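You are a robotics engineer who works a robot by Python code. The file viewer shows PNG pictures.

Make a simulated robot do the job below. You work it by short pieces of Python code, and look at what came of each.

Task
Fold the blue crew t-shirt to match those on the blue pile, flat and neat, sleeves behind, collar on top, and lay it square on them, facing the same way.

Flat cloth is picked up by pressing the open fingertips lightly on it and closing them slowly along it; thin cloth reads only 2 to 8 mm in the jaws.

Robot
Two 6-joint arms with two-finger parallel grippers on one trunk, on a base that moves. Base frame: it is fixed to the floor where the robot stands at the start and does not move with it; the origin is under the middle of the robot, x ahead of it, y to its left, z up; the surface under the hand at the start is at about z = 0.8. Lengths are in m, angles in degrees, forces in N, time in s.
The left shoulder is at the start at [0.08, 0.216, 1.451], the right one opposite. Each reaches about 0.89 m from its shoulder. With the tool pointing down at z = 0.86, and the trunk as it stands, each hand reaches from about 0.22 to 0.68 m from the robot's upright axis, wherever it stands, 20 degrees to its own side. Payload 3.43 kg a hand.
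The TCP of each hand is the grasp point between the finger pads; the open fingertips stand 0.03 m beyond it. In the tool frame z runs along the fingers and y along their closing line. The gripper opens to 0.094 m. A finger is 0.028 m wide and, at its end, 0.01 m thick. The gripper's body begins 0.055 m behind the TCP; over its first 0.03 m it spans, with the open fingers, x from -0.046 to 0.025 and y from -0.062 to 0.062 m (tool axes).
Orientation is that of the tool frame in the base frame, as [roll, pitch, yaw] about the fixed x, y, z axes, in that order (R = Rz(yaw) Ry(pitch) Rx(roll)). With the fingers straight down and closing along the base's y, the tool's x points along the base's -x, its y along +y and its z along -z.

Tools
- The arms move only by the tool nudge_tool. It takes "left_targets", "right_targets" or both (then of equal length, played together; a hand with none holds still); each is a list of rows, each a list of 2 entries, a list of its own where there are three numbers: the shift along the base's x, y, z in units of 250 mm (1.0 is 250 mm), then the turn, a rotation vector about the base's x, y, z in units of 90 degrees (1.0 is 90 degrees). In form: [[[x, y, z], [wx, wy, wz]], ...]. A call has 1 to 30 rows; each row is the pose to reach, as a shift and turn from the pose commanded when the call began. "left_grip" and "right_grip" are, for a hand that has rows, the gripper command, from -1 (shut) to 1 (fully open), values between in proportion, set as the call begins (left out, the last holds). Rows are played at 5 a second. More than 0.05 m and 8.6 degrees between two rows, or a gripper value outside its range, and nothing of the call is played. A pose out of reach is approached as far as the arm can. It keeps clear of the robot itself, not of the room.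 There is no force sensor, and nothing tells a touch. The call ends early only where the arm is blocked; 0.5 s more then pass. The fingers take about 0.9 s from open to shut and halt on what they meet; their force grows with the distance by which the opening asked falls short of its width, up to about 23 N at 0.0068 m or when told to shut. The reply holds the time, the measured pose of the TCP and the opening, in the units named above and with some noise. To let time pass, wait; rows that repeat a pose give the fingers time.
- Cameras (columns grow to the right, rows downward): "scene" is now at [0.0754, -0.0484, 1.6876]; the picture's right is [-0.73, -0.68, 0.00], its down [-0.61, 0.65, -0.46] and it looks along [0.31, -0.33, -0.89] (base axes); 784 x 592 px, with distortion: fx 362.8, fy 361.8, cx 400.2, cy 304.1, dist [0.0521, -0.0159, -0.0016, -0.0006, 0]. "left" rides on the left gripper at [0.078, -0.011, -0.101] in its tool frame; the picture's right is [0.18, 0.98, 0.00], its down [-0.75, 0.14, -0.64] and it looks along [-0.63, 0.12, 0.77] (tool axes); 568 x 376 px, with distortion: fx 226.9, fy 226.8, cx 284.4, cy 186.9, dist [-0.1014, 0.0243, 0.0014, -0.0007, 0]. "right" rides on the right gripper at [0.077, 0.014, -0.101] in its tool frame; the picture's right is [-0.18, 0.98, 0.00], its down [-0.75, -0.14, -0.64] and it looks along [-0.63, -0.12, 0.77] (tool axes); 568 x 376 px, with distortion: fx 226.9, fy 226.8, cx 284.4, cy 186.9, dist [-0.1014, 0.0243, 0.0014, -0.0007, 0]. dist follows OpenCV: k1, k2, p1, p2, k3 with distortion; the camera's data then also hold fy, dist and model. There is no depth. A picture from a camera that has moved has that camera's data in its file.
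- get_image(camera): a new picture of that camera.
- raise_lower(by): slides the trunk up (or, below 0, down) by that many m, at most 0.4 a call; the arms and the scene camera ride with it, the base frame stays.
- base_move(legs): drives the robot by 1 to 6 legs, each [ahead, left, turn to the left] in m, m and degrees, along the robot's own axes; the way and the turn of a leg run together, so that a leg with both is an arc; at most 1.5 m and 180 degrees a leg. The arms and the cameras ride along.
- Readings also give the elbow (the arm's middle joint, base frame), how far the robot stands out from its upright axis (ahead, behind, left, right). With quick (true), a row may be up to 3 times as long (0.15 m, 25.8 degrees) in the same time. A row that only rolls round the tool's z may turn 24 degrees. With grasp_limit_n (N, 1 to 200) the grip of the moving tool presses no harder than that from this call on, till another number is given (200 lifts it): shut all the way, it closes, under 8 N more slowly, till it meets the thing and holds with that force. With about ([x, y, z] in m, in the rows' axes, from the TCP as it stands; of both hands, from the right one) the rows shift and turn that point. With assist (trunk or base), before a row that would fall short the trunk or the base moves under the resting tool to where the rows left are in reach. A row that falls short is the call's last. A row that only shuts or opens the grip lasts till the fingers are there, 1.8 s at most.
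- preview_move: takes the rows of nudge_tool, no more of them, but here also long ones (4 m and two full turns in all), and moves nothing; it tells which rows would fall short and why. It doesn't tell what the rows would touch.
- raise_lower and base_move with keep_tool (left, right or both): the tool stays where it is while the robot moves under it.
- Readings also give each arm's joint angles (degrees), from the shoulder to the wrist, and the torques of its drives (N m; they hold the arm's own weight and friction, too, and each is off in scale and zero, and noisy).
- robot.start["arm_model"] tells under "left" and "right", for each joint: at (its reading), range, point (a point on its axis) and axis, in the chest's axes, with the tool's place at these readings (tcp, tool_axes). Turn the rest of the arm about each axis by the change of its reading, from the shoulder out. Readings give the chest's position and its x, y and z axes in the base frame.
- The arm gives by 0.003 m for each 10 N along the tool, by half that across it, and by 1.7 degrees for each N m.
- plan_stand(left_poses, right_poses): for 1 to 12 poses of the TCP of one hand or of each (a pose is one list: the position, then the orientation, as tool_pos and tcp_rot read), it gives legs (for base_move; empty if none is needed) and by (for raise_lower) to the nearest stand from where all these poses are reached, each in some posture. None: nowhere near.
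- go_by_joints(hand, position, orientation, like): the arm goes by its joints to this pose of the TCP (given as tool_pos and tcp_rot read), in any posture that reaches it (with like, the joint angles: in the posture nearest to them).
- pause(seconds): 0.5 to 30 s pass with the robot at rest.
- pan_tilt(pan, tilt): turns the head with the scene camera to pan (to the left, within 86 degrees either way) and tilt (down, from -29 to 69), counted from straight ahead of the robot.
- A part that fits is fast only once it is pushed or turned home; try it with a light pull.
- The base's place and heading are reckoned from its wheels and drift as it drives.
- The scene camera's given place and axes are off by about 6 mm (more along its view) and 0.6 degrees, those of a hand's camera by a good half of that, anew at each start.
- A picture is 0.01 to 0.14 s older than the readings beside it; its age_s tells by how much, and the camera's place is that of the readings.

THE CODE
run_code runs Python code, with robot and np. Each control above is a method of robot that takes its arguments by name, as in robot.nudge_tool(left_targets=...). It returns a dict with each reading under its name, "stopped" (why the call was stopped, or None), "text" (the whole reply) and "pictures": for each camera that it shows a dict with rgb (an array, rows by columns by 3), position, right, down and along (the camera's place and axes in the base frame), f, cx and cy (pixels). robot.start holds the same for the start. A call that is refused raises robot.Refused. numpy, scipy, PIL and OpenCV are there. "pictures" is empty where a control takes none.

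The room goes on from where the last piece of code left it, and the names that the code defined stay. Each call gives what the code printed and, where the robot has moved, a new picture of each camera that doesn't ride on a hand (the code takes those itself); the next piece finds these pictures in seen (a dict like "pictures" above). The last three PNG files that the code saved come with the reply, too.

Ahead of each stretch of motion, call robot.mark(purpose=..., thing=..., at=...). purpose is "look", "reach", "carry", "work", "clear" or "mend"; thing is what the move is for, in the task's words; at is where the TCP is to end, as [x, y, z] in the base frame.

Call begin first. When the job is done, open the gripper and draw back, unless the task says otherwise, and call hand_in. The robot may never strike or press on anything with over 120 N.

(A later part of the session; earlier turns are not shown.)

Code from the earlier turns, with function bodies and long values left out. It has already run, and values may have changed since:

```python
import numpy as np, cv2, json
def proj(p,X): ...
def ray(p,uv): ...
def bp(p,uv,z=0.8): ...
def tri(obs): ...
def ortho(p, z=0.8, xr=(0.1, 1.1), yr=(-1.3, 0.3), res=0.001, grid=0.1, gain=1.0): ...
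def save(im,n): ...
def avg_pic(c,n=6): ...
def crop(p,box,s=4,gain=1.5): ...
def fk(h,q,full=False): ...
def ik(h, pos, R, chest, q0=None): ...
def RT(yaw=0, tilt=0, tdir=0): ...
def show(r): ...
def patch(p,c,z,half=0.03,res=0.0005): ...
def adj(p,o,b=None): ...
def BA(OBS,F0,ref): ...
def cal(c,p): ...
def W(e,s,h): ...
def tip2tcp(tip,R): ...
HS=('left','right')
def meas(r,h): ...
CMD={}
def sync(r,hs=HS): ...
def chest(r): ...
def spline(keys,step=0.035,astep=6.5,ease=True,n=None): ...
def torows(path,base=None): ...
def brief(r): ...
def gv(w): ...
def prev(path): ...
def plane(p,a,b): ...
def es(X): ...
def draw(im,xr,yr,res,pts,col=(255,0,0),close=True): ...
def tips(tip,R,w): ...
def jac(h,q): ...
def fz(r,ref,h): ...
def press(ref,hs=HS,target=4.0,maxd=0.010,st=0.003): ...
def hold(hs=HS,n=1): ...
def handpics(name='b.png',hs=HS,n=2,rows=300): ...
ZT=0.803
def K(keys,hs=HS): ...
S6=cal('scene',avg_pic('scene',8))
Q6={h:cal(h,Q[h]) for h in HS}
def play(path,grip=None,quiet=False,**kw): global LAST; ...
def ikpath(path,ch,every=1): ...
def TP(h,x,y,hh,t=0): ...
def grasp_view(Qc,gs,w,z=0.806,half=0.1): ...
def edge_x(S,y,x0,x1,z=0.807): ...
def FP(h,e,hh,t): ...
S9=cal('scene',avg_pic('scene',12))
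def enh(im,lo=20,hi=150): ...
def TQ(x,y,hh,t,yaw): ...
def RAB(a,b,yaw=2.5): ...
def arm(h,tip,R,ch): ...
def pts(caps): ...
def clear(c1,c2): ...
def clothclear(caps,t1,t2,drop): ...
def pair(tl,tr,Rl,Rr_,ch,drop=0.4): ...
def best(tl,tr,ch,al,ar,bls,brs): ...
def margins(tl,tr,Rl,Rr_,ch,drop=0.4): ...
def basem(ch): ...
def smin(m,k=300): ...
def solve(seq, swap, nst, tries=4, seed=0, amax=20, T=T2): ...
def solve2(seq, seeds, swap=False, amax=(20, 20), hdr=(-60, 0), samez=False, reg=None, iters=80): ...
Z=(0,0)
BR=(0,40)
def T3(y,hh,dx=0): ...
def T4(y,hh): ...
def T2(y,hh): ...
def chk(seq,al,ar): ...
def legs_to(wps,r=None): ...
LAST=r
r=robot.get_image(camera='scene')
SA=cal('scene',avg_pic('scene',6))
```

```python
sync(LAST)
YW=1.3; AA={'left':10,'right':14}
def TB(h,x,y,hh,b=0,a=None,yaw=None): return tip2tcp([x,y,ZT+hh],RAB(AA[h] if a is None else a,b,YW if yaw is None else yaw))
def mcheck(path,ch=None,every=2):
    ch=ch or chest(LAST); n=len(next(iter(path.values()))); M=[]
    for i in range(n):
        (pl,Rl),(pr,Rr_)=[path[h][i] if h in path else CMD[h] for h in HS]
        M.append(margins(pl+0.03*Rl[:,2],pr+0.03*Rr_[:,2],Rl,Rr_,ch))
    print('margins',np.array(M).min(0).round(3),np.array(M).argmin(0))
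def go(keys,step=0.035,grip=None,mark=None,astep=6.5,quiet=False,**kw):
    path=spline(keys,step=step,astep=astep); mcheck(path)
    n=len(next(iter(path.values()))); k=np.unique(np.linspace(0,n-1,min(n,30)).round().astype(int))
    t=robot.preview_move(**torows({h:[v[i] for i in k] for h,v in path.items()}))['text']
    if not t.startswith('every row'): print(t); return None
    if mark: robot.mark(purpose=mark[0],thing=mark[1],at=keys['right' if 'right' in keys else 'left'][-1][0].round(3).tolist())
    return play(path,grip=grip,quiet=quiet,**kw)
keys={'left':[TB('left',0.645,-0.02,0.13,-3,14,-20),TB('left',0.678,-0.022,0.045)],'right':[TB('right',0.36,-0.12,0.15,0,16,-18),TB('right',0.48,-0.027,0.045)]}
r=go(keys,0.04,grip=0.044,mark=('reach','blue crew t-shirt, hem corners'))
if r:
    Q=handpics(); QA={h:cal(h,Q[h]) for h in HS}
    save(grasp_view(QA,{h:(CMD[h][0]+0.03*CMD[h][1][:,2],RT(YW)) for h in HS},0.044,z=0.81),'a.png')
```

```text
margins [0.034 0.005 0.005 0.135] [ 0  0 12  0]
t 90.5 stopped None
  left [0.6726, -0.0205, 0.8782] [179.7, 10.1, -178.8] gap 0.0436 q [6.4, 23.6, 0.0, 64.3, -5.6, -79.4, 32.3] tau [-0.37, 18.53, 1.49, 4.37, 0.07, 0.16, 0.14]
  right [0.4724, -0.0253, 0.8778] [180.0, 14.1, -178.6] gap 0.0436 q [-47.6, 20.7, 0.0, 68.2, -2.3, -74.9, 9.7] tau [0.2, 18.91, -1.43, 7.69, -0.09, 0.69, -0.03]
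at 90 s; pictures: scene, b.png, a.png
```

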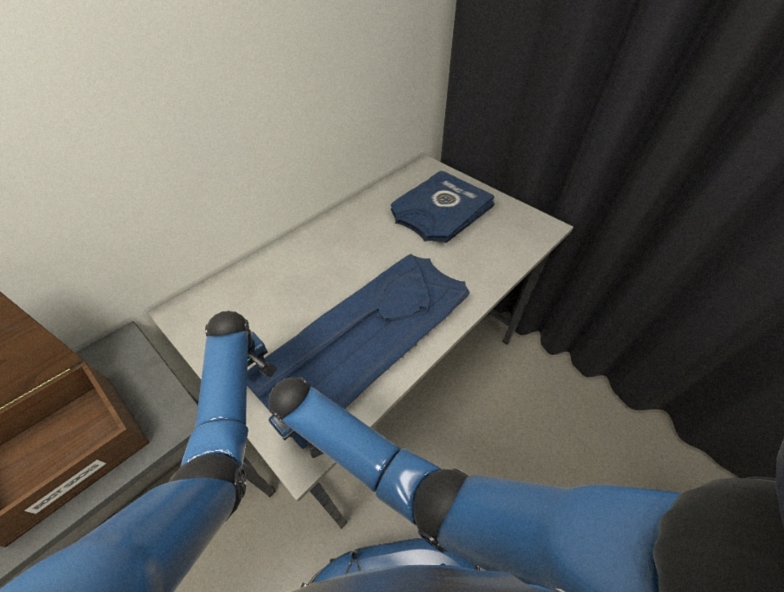

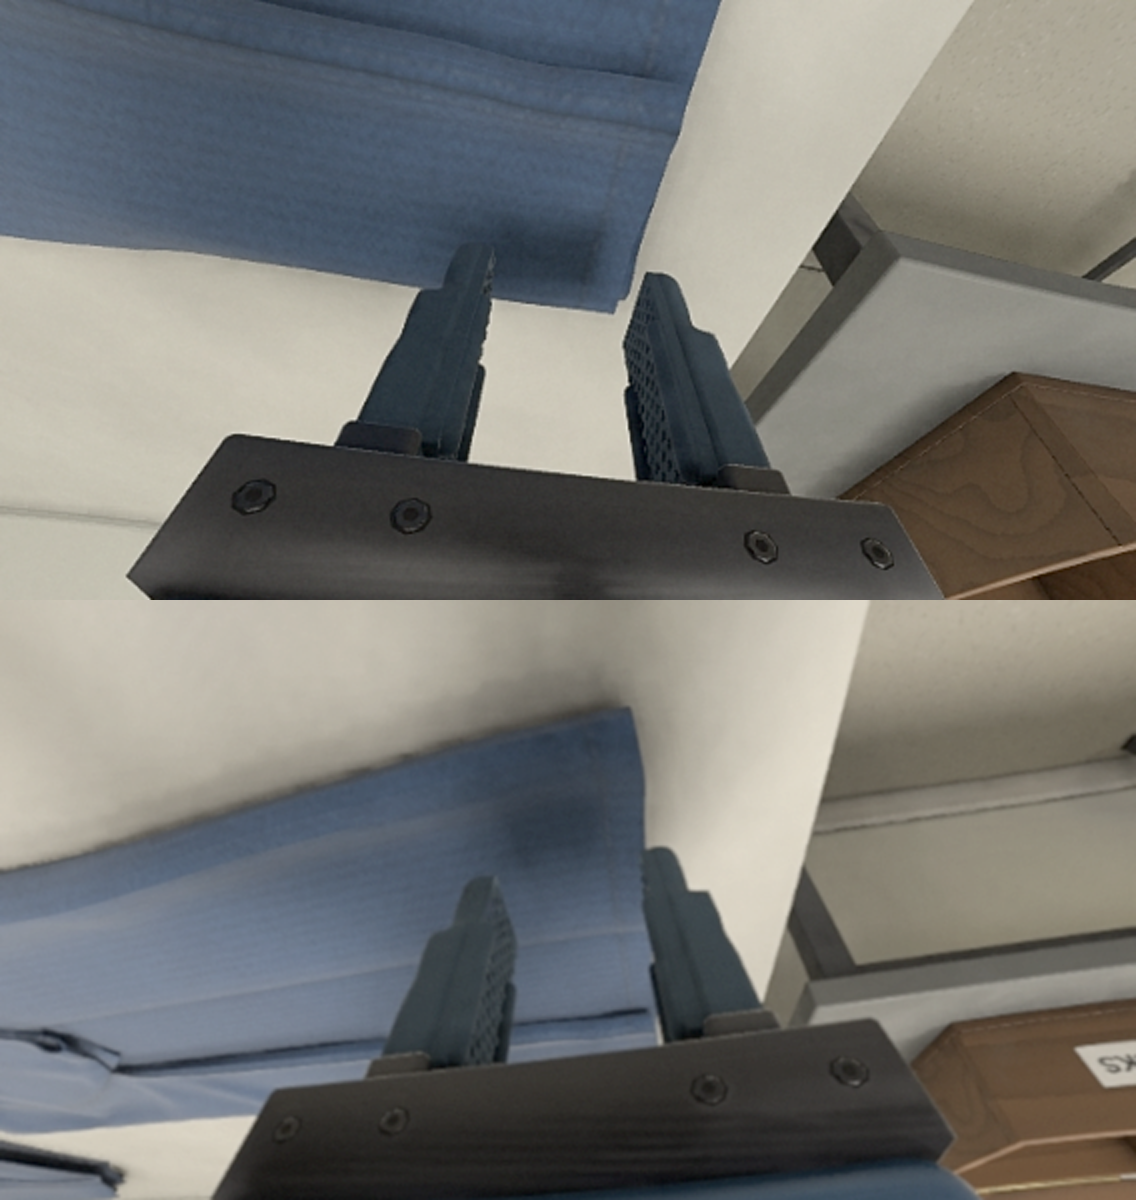

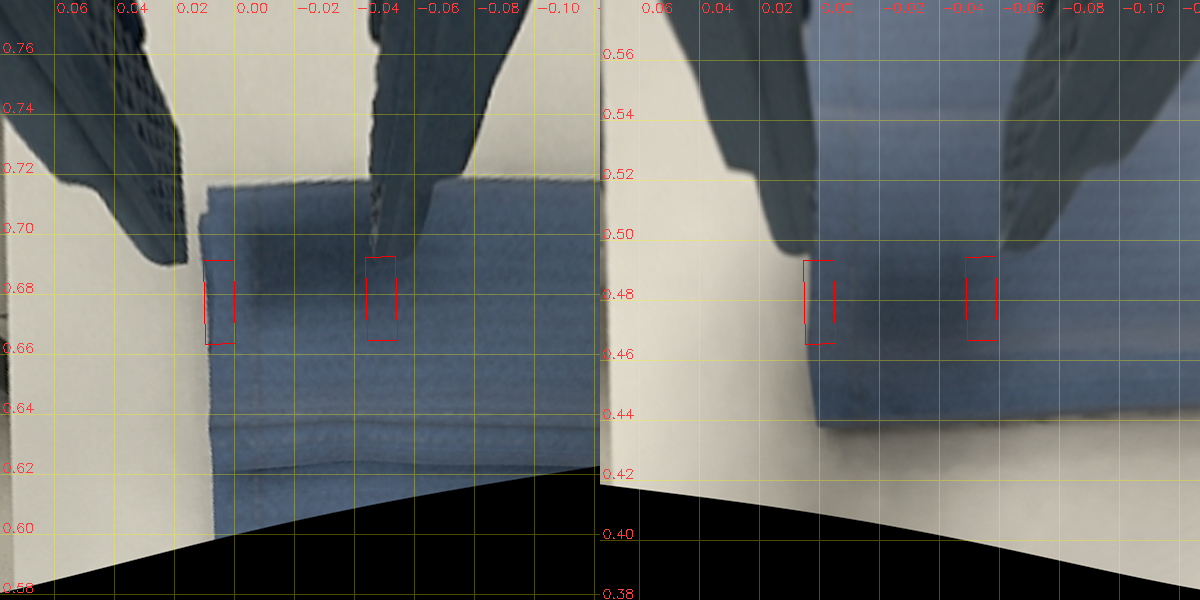

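```python
g={'left':(0.680,-0.024),'right':(0.478,-0.029)}
r=go({h:[TB(h,*g[h],0.028),TB(h,*g[h],0.012)] for h in HS},0.015,quiet=True); ref=r
r=play({h:[TB(h,*g[h],0.005),TB(h,*g[h],0.0)] for h in HS})
r=press(ref,target=5)
Q=handpics('a.png',n=1)
robot.mark(purpose="work",thing="blue crew t-shirt, pinch the hem corners",at=CMD['right'][0].round(3).tolist())
r=play(hold(),grip=0,grasp_limit_n=7)
Q=handpics()
```

```text
margins [0.033 0.047 0.007 0.163] [4 4 0 2]
t 93.2 stopped None
  left [0.6747, -0.0218, 0.8364] [179.8, 10.3, -178.8] gap 0.0436 q [6.4, 26.6, 0.0, 51.5, -5.9, -69.6, 33.3] tau [-0.8, 16.25, 1.47, 2.27, 0.36, 0.16, 0.23]
  right [0.4697, -0.0267, 0.8368] [179.9, 14.4, -178.7] gap 0.0436 q [-47.4, 22.0, 0.0, 58.4, -2.4, -66.3, 9.9] tau [0.44, 14.39, -1.39, 4.95, 0.06, 0.16, -0.14]
{'left': (5.6, 0.8364, np.float64(0.8325)), 'right': (7.7, 0.8368, np.float64(0.8321))}
t 97.0 stopped None
  left [0.6749, -0.0222, 0.8365] [-179.8, 10.4, -178.8] gap 0.0047 q [6.4, 26.3, 0.0, 52.2, -5.6, -69.6, 33.1] tau [-0.36, 15.32, 1.4, 2.43, 0.12, -0.04, 0.19]
  right [0.4705, -0.0267, 0.837] [-180.0, 14.6, -178.5] gap 0.0144 q [-47.5, 21.9, 0.0, 58.7, -2.5, -66.2, 9.9] tau [0.26, 13.82, -1.35, 5.17, -0.05, 0.26, -0.06]
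at 97 s; pictures: scene, a.png, b.png
```

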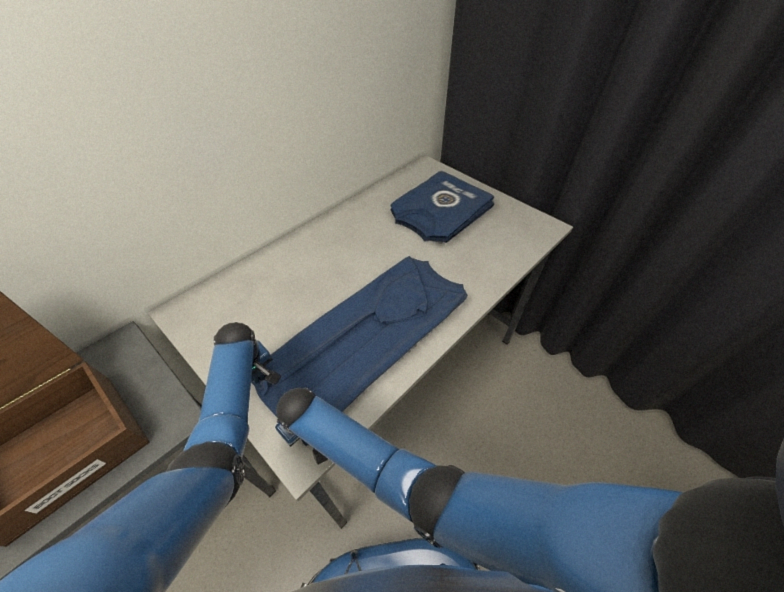

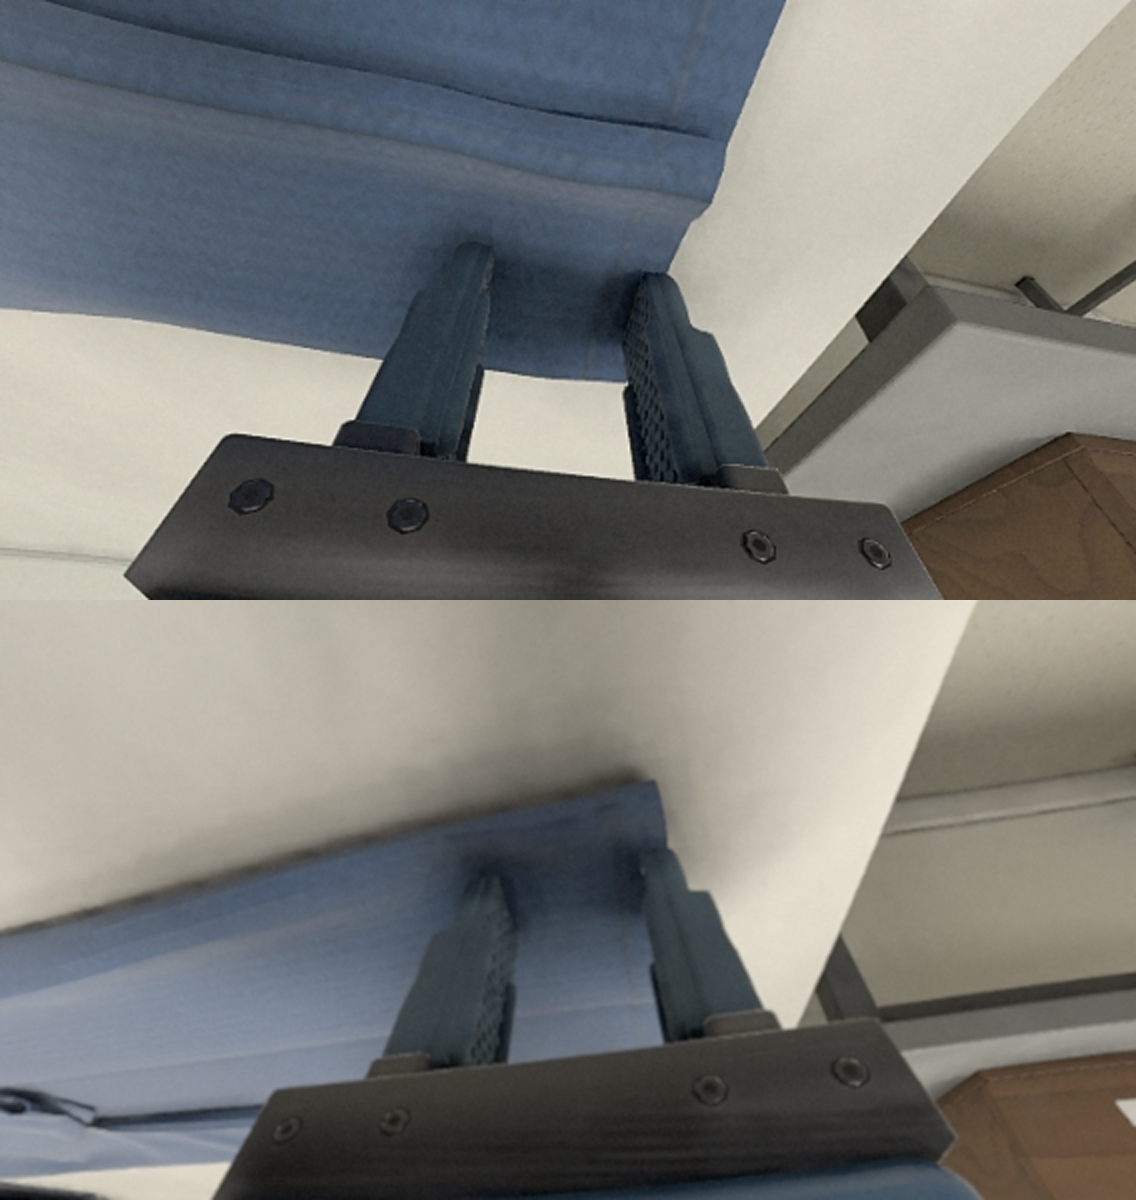

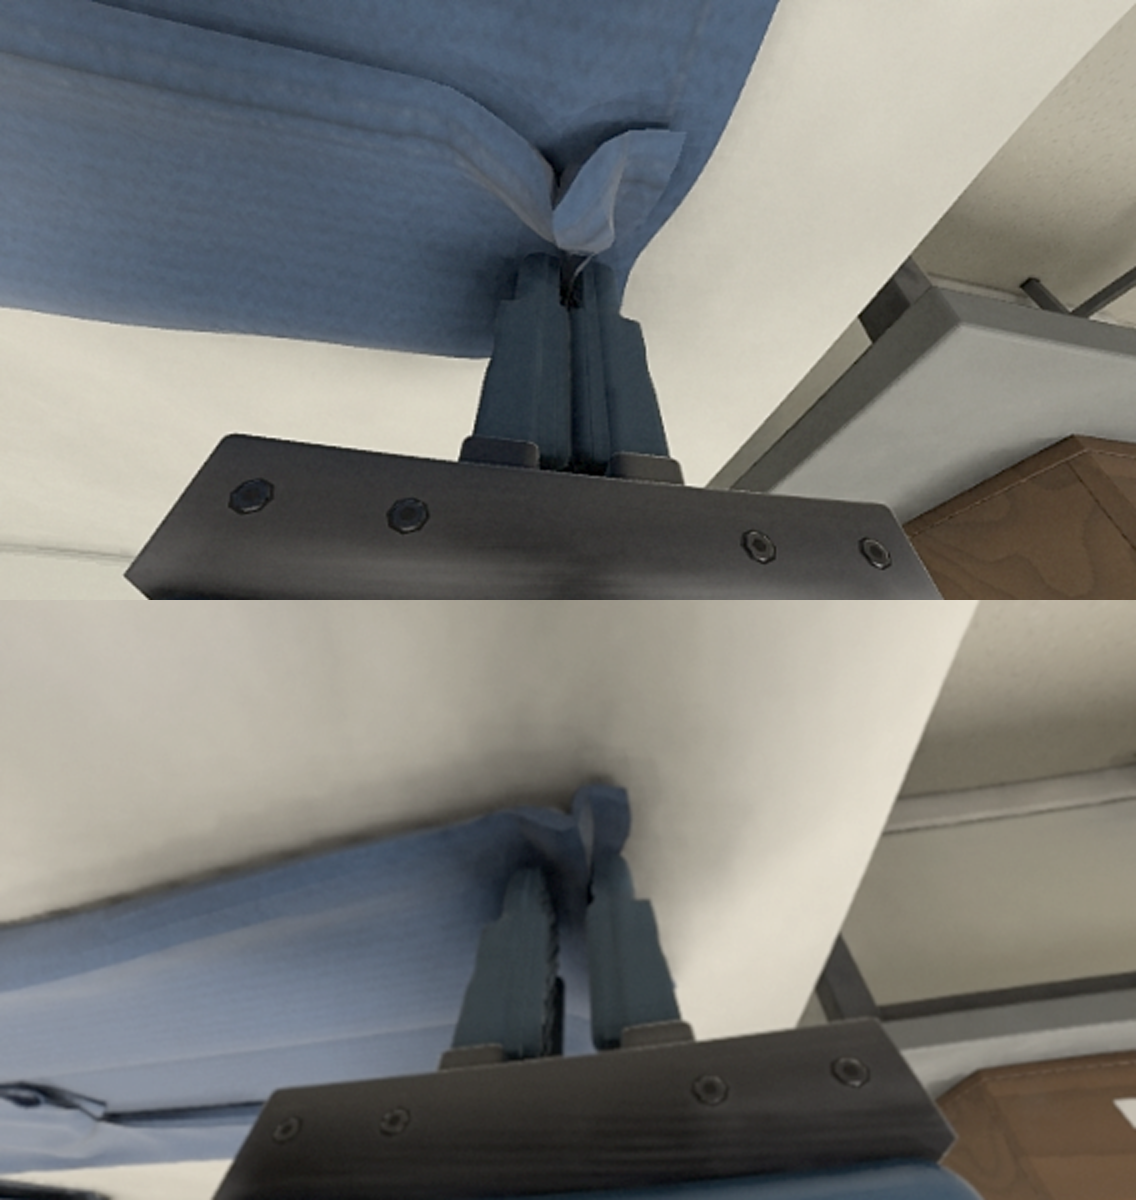

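```python
brief(LAST); print({h:CMD[h][0].round(4) for h in HS})
Qb={h:cal(h,avg_pic(h,6)) for h in HS}
save(np.vstack([cv2.resize(enh(Qb['left']['rgb'][40:220,190:400],10,170),None,fx=4,fy=4,interpolation=cv2.INTER_CUBIC),cv2.resize(enh(Qb['right']['rgb'][70:250,190:400],10,170),None,fx=4,fy=4,interpolation=cv2.INTER_CUBIC)]),'a.png')
save(grasp_view(Qb,{h:(CMD[h][0]+0.03*CMD[h][1][:,2],RT(YW)) for h in HS},0.005,z=0.806),'b.png')
Sb=cal('scene',avg_pic('scene',6))
save(ortho(Sb,z=0.809,xr=(0.33,0.93),yr=(-0.75,0.12),res=0.0007,grid=0.05,gain=1.7),'c.png')
```

```text
t 97.0 stopped None
  left [0.6749, -0.0222, 0.8365] [-179.8, 10.4, -178.8] gap 0.0047 q [6.4, 26.3, 0.0, 52.2, -5.6, -69.6, 33.1] tau [-0.36, 15.32, 1.4, 2.43, 0.12, -0.04, 0.19]
  right [0.4705, -0.0267, 0.837] [-180.0, 14.6, -178.5] gap 0.0144 q [-47.5, 21.9, 0.0, 58.7, -2.5, -66.2, 9.9] tau [0.26, 13.82, -1.35, 5.17, -0.05, 0.26, -0.06]
{'left': array([ 0.6748, -0.0241,  0.8325]), 'right': array([ 0.4707, -0.0292,  0.8321])}
at 97 s; pictures: a.png, b.png, c.png
```

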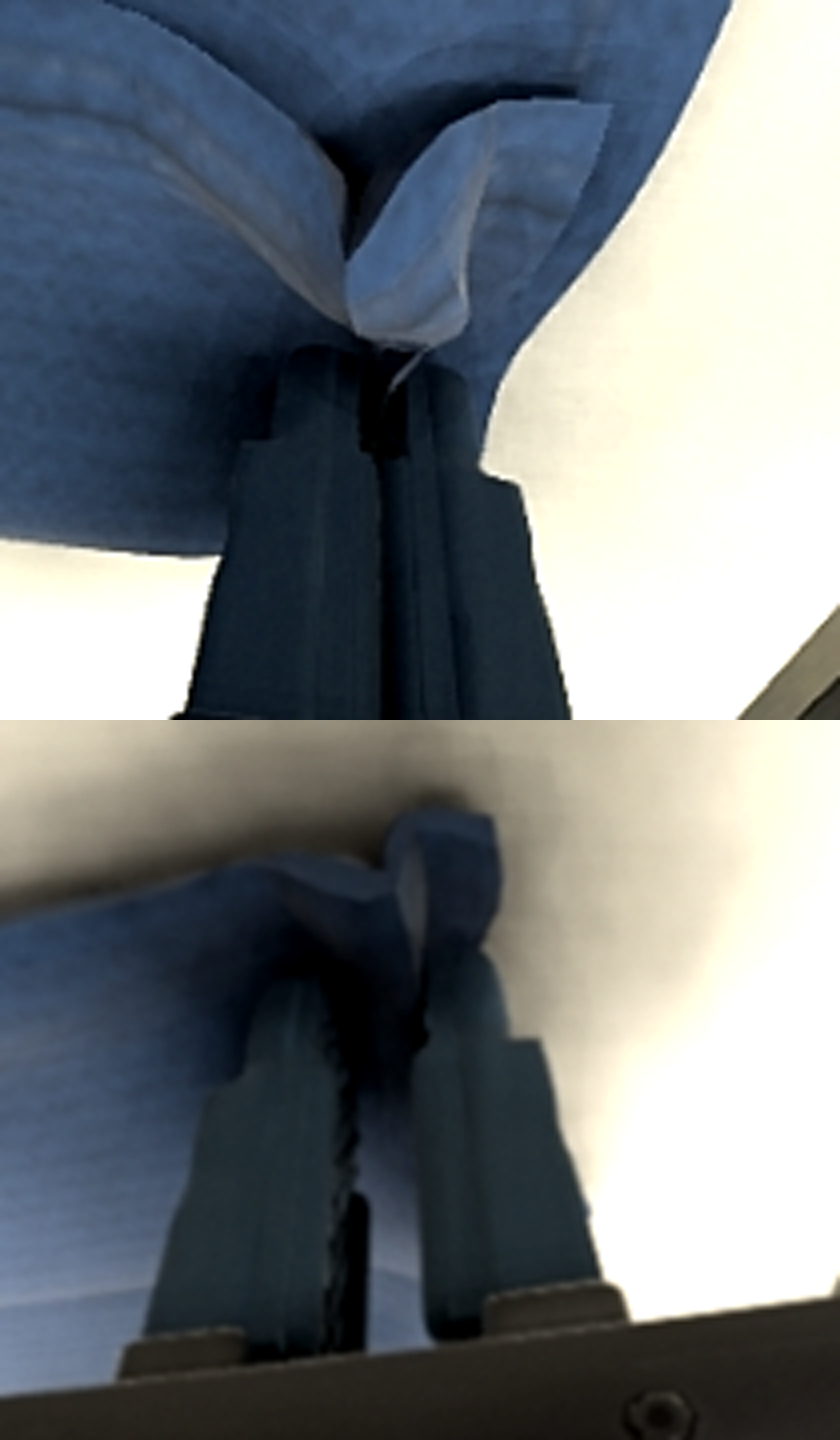

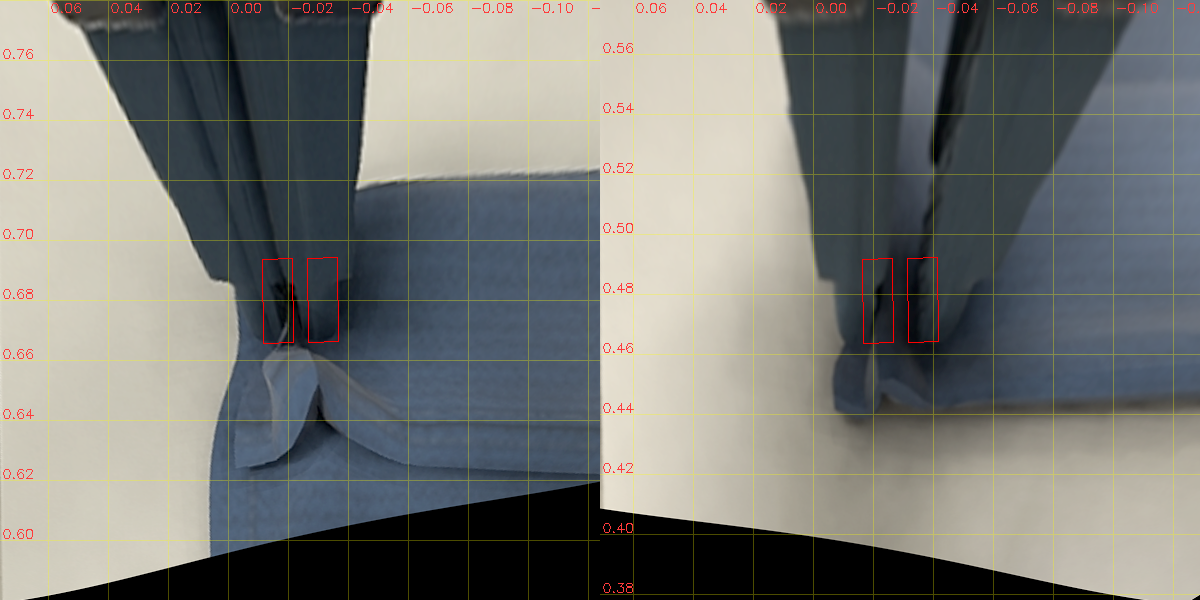

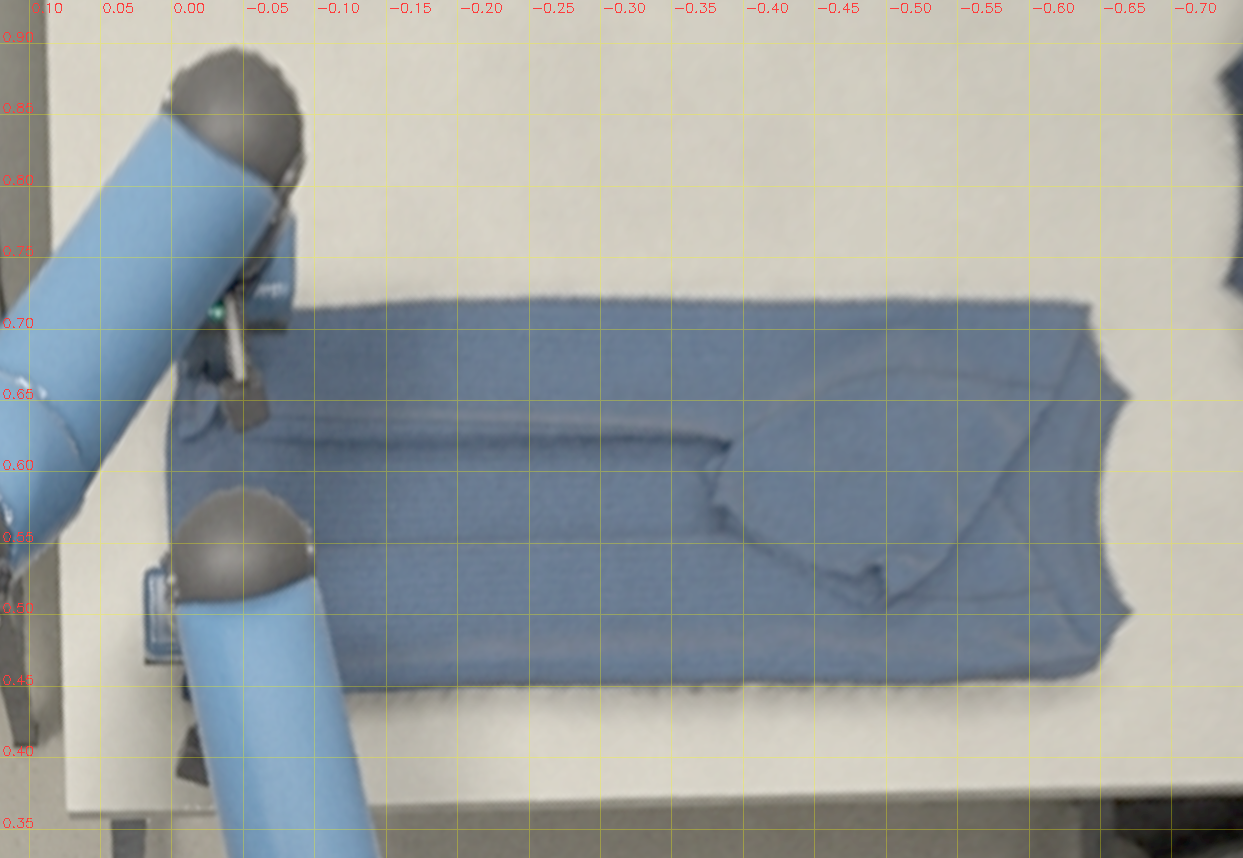

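```python
r=play(hold(),grip=0,grasp_limit_n=200)
YW=1.0
G0={'left':np.array([0.680,-0.024]),'right':np.array([0.478,-0.029])}
AX=np.array([np.sin(np.radians(YW)),-np.cos(np.radians(YW))])
def HP(s,hh,bl,br): return {'left':TB('left',*(G0['left']+s*AX),hh,bl),'right':TB('right',*(G0['right']+s*AX),hh,br)}
def HK(rows):
    o=[HP(*x) for x in rows]; return {h:[k[h] for k in o] for h in HS}
r=go(HK([(0.004,0.02,-1,0),(0.04,0.07,-8,3)]),0.018,mark=('work','blue crew t-shirt, fold the hem up to the shoulders'))
Q=handpics()
```

```text
t 98.1 stopped None
  left [0.6749, -0.0222, 0.8364] [179.9, 10.3, -178.8] gap 0.004 q [6.4, 26.5, 0.0, 51.7, -5.8, -69.7, 33.3] tau [-0.49, 15.42, 1.43, 1.59, 0.2, 0.08, 0.15]
  right [0.4705, -0.0261, 0.837] [-179.9, 14.3, -178.4] gap 0.0086 q [-47.5, 22.1, 0.0, 58.3, -2.5, -66.4, 9.8] tau [0.99, 13.65, -1.39, 4.33, 0.01, 0.23, -0.09]
margins [0.028 0.042 0.016 0.163] [0 0 1 6]
t 100.0 stopped None
  left [0.6753, -0.0581, 0.9024] [-171.9, 10.1, -177.7] gap 0.0036 q [5.6, 24.2, 0.0, 67.4, 1.2, -78.7, 32.8] tau [-0.37, 19.3, 1.48, 4.42, 0.19, 0.34, 0.13]
  right [0.4706, -0.0687, 0.9029] [177.4, 14.2, -179.4] gap 0.0079 q [-41.4, 18.6, 0.0, 75.7, 1.7, -80.0, 3.6] tau [0.64, 17.14, -1.35, 8.07, 0.05, 0.49, -0.1]
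at 100 s; pictures: scene, b.png
```

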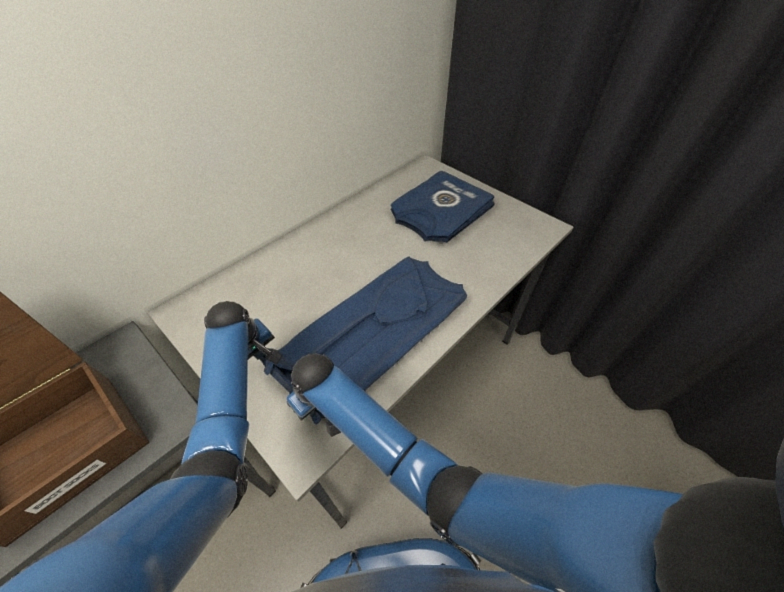

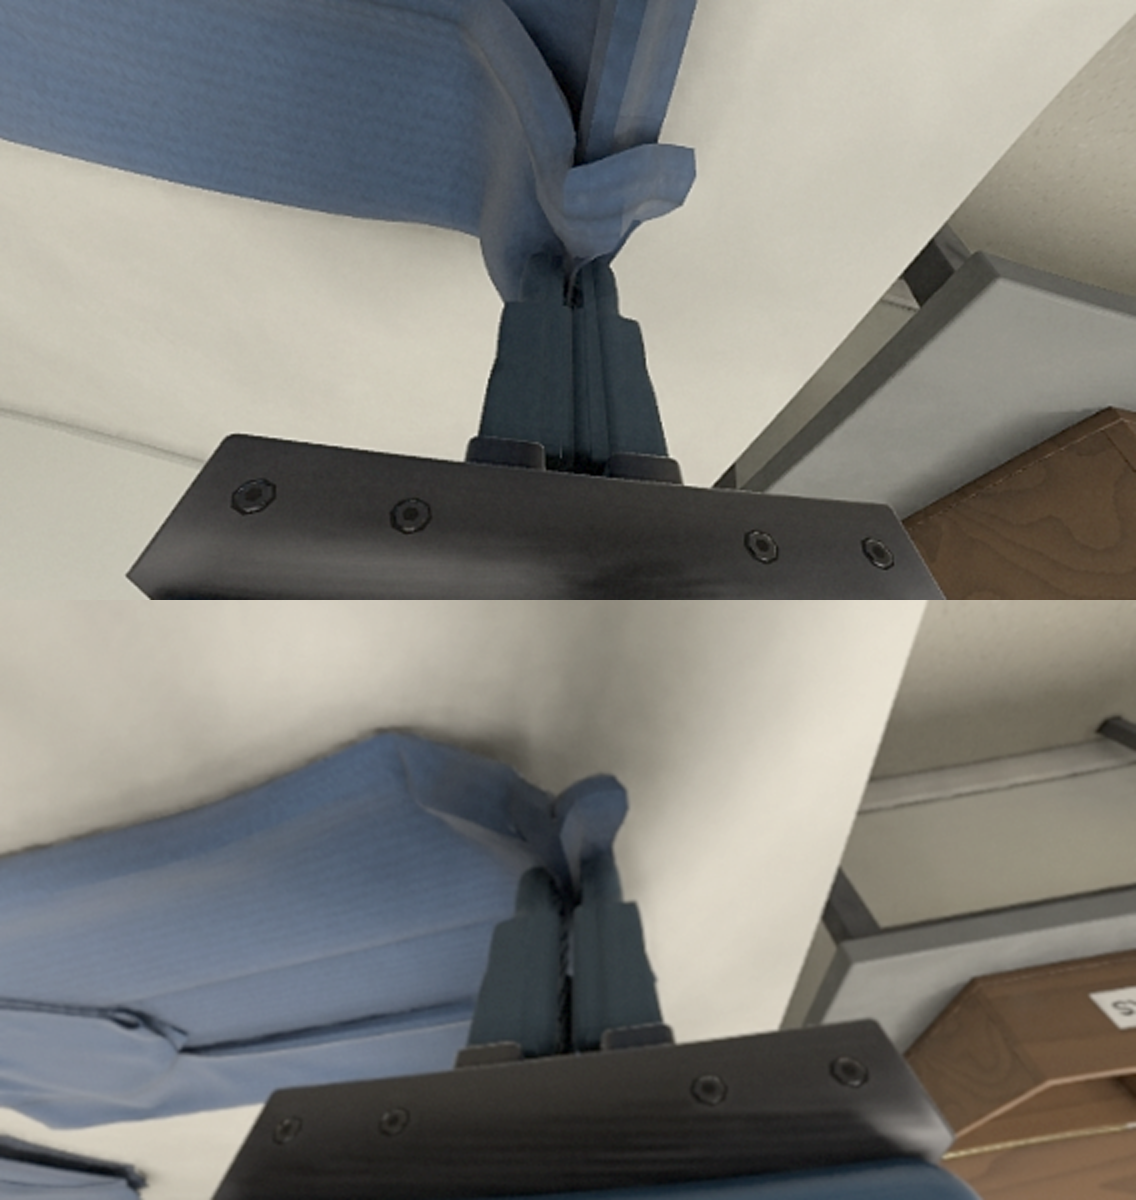

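```python
Sb=cal('scene',avg_pic('scene',8)); Qb={h:cal(h,avg_pic(h,5)) for h in HS}
save(cv2.resize(enh(Sb['rgb'][290:440,220:400],10,170),None,fx=6,fy=6,interpolation=cv2.INTER_CUBIC),'a.png')
save(np.vstack([cv2.resize(enh(Qb['left']['rgb'][0:180,170:400],10,170),None,fx=4,fy=4,interpolation=cv2.INTER_CUBIC),cv2.resize(enh(Qb['right']['rgb'][55:235,130:360],10,170),None,fx=4,fy=4,interpolation=cv2.INTER_CUBIC)]),'b.png')
```

```text
at 100 s; pictures: a.png, b.png
```

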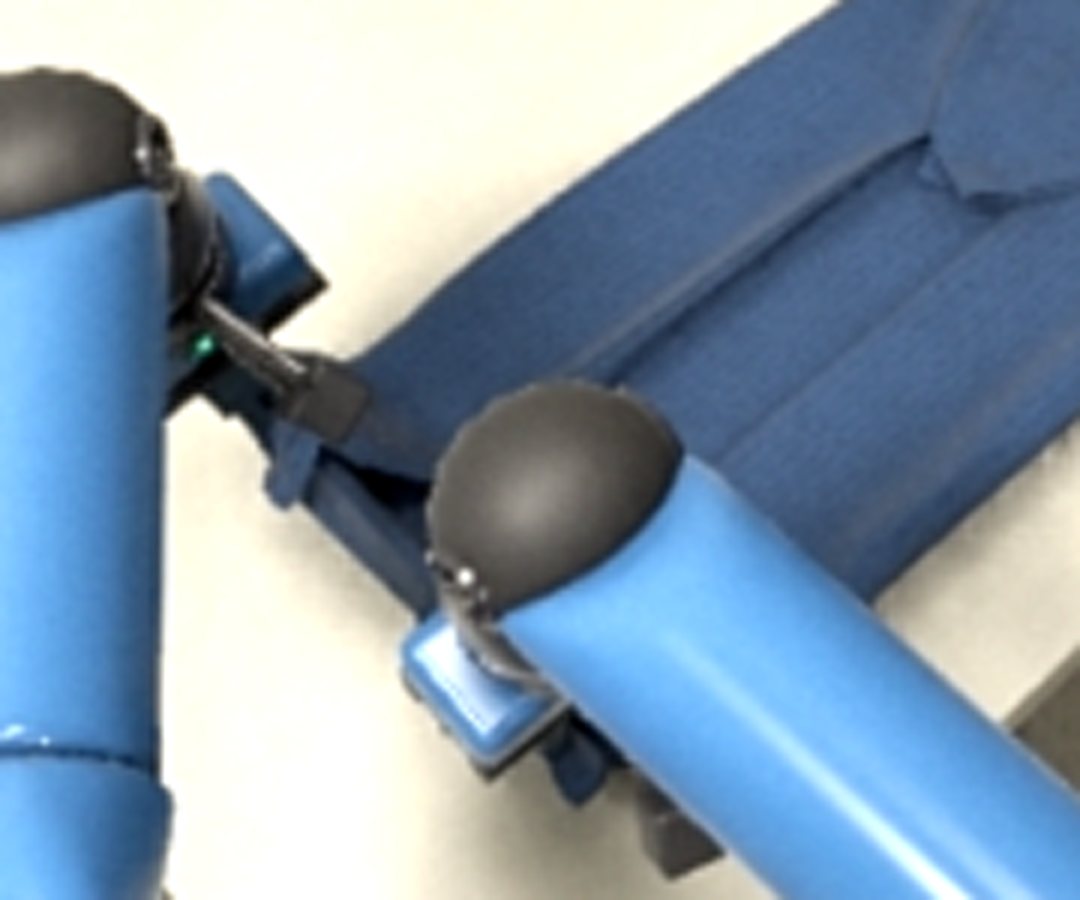

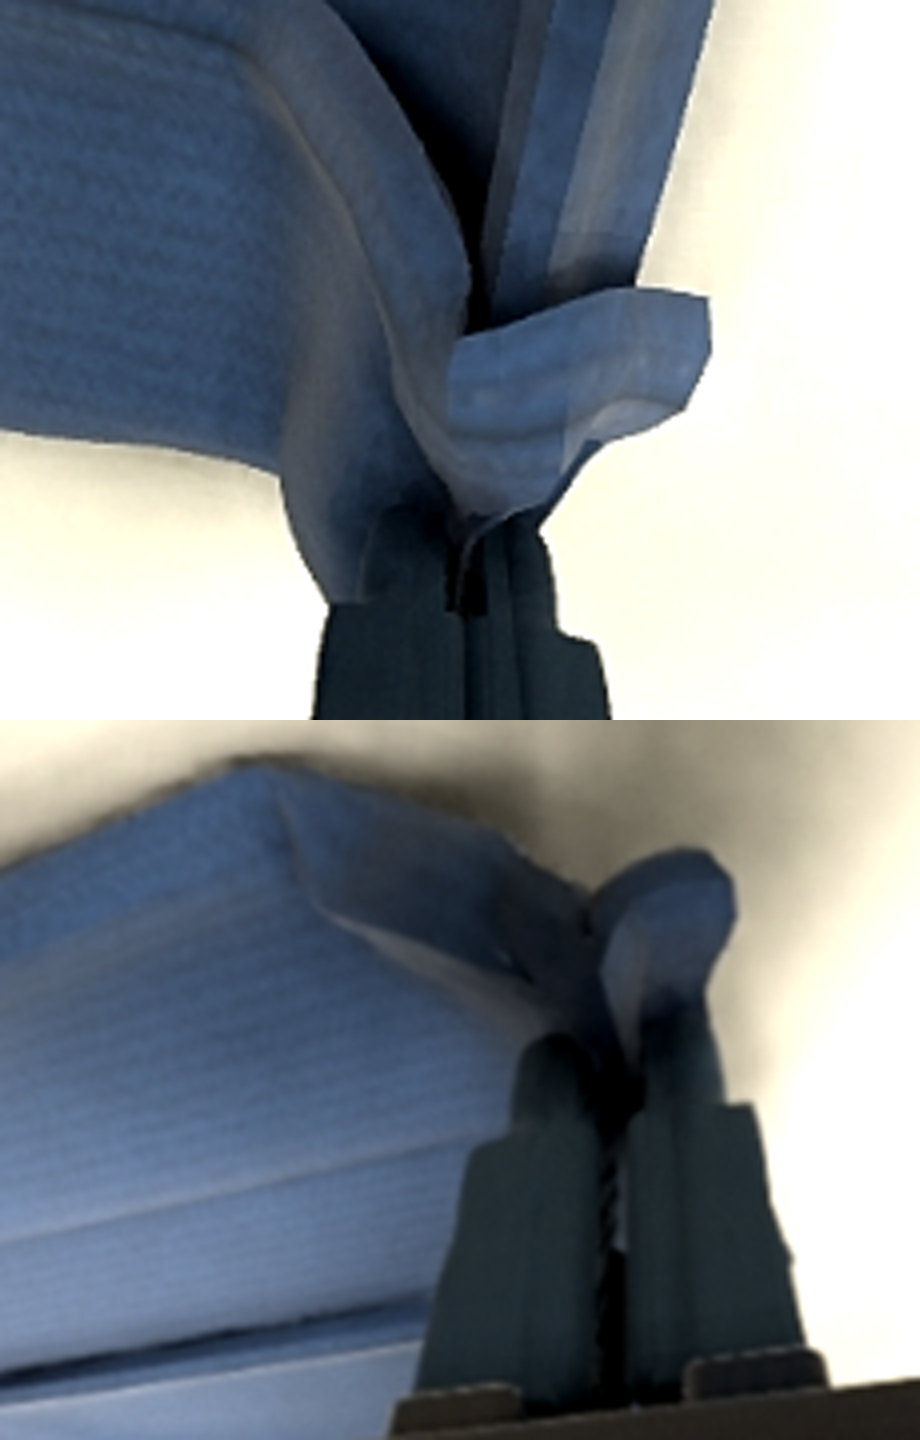

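```python
ch=chest(LAST); print(ch)
ap=HP(0.265,0.245,-34,24)
def mg(ps,ch):
    (pl,Rl),(pr,Rr_)=ps['left'],ps['right']
    return np.round(margins(pl+0.03*Rl[:,2],pr+0.03*Rr_[:,2],Rl,Rr_,ch),3)
for xy in[(0.017,0.10),(0.015,-0.05),(0.015,-0.2),(0.09,-0.255),(0.17,-0.31)]: print(xy,mg(ap,(*xy,ch[2],ch[3])))
for row in[(0.34,0.22,-22,24),(0.43,0.15,-5,24),(0.51,0.075,8,26),(0.557,0.032,12,28),(0.61,0.03,4,20)]: print(row,mg(HP(*row),(0.17,-0.31,ch[2],ch[3])))
r=go(HK([(0.13,0.155,-19,11),(0.265,0.245,-34,24)]),0.025,mark=('work','blue crew t-shirt, fold the hem up to the shoulders'))
Q=handpics()
```

```text
(0.0173, 0.1045, 1.4461, np.float64(-36.84927075357257))
(0.017, 0.1) [0.058 0.035 0.048 0.15 ]
(0.015, -0.05) [0.119 0.041 0.048 0.151]
(0.015, -0.2) [0.074 0.064 0.048 0.136]
(0.09, -0.255) [0.046 0.056 0.048 0.107]
(0.17, -0.31) [0.021 0.034 0.024 0.064]
(0.34, 0.22, -22, 24) [0.043 0.046 0.036 0.119]
(0.43, 0.15, -5, 24) [0.062 0.055 0.024 0.151]
(0.51, 0.075, 8, 26) [0.087 0.062 0.022 0.162]
(0.557, 0.032, 12, 28) [0.018 0.078 0.022 0.162]
(0.61, 0.03, 4, 20) [0.005 0.087 0.022 0.162]
margins [0.055 0.035 0.022 0.15 ] [13 13  2 13]
t 103.4 stopped None
  left [0.6794, -0.2704, 1.0722] [-145.2, 8.3, -173.0] gap 0.0036 q [-5.0, 40.2, 0.0, 64.7, 17.3, -73.6, 46.0] tau [-0.33, 24.41, 1.37, 4.88, 0.59, 0.55, 0.18]
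  right [0.4747, -0.3043, 1.0753] [155.7, 12.8, 175.5] gap 0.0076 q [-7.3, 35.1, 0.0, 77.4, 29.1, -109.4, -17.2] tau [-0.06, 21.45, -1.47, 7.74, 0.35, 0.43, -0.03]
at 104 s; pictures: scene, b.png
```

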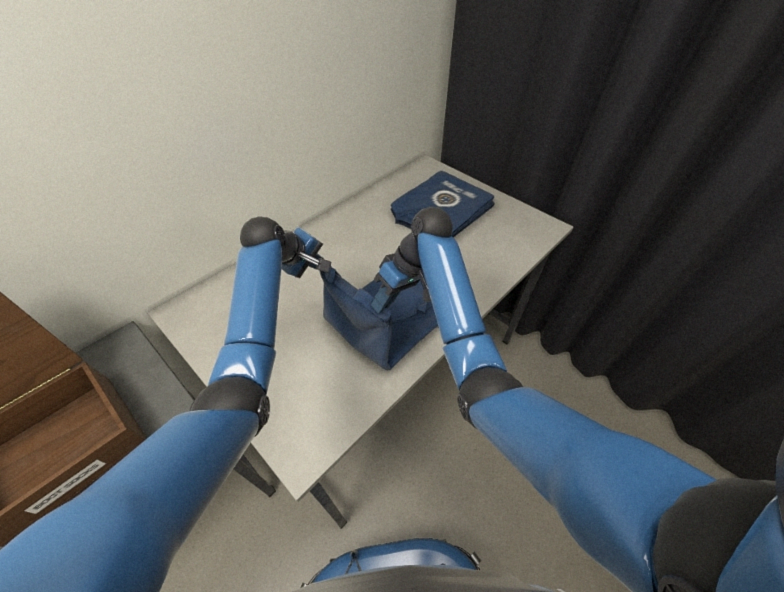

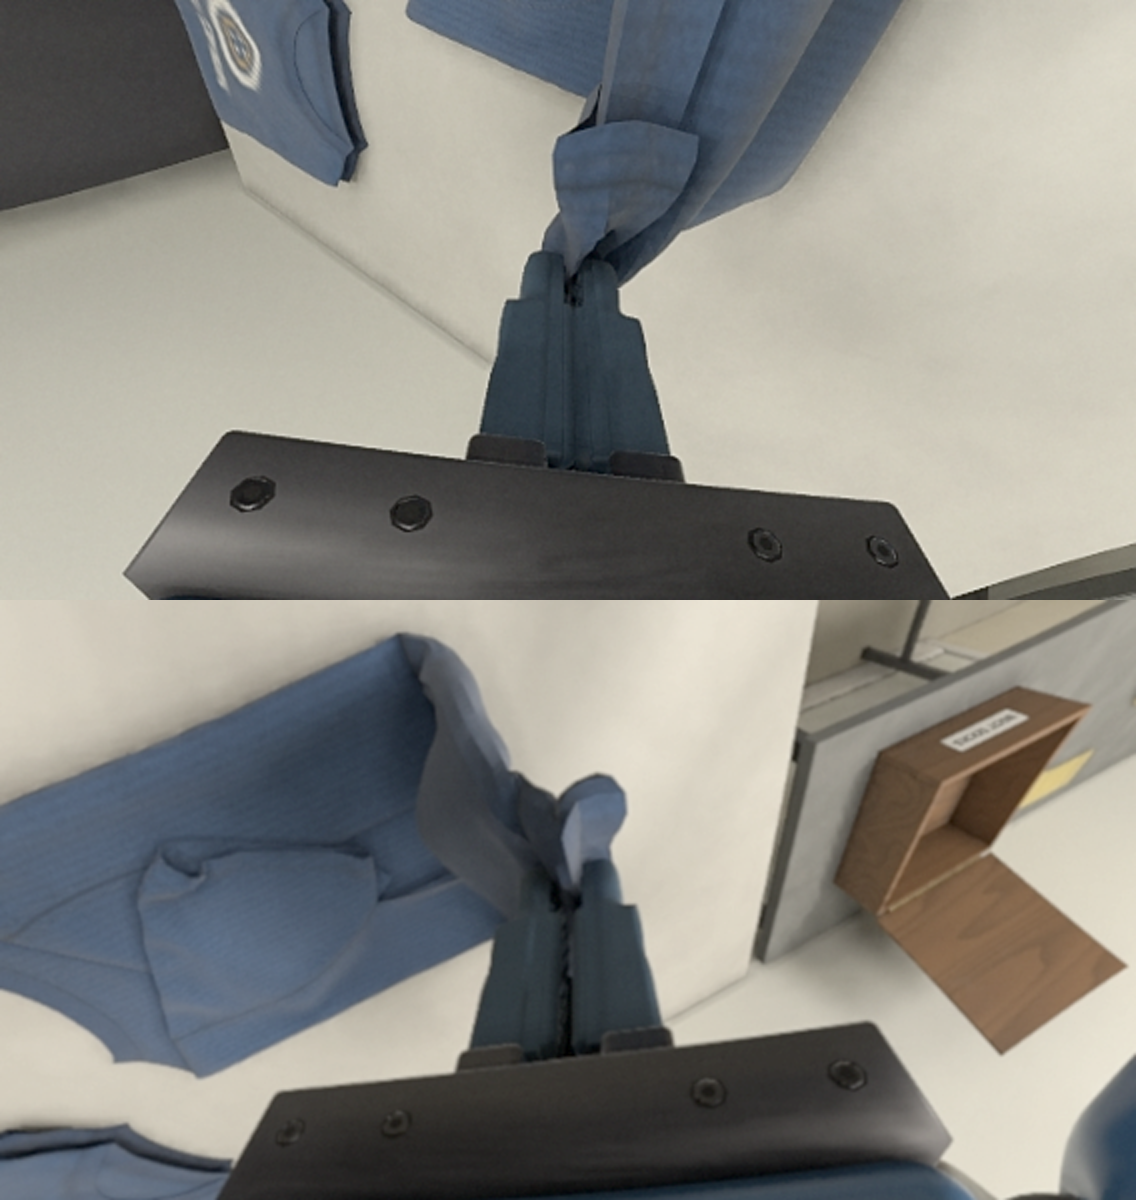

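```python
hd=chest(LAST)[3]
L=legs_to([(0.012,-0.20,hd),(0.172,-0.32,hd)]); print(L)
r=robot.base_move(legs=L,keep_tool='both'); show(r); LAST=r
print({h:(meas(r,h)[0]-CMD[h][0]).round(4) for h in HS})
SB=cal('scene',avg_pic('scene',6))
save(ortho(SB,z=0.807,xr=(0.33,1.03),yr=(-1.2,0.12),res=0.001,grid=0.05,gain=1.7),'a.png')
Q=handpics()
```

```text
[[0.1785, -0.2467, 0.0], [0.2, -0.0001, 0.0]]
{'stopped': None, 'clock': 114.1, 'left_tool_pos': [0.68, -0.2641, 1.0728], 'left_tcp_rot': [-145.6, 8.2, -173.0], 'left_finger_gap': 0.0036, 'left_joint angles': [36.6, 2.0, 0.0, 123.7, 35.2, -108.9, 21.3], 'left_joint torques': [-0.85, 10.34, 1.45, 3.63, 0.89, 0.38, 0.22], 'left_elbow': [0.362, -0.152, 1.085], 'right_tool_pos': [0.4756, -0.2977, 1.0751], 'right_tcp_rot': [155.3, 12.8, 175.5], 'right_finger_gap': 0.0076, 'right_joint angles': [-54.2, 12.1, 0.0, 113.9, 18.8, -104.1, 27.4], 'right_joint torques': [0.46, 14.59, -1.35, 7.33, 0.28, 0.8, -0.06], 'right_elbow': [0.162, -0.464, 1.1], 'trunk travel left (down, up)': [-0.778, 0.062], 'robot x, y, heading': [0.1177, -0.2743, -36.6], 'stands out': [0.47, 0.38, 0.47, 0.38], 'chest position': [0.1198, -0.2764, 1.4461], 'head pan, tilt': [-8.0, 52.1], 'cut short': 'leg 2'}
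{'left': array([0.0009, 0.0084, 0.0003]), 'right': array([0.    , 0.0082, 0.0005])}
at 114 s; pictures: scene, a.png, b.png
```

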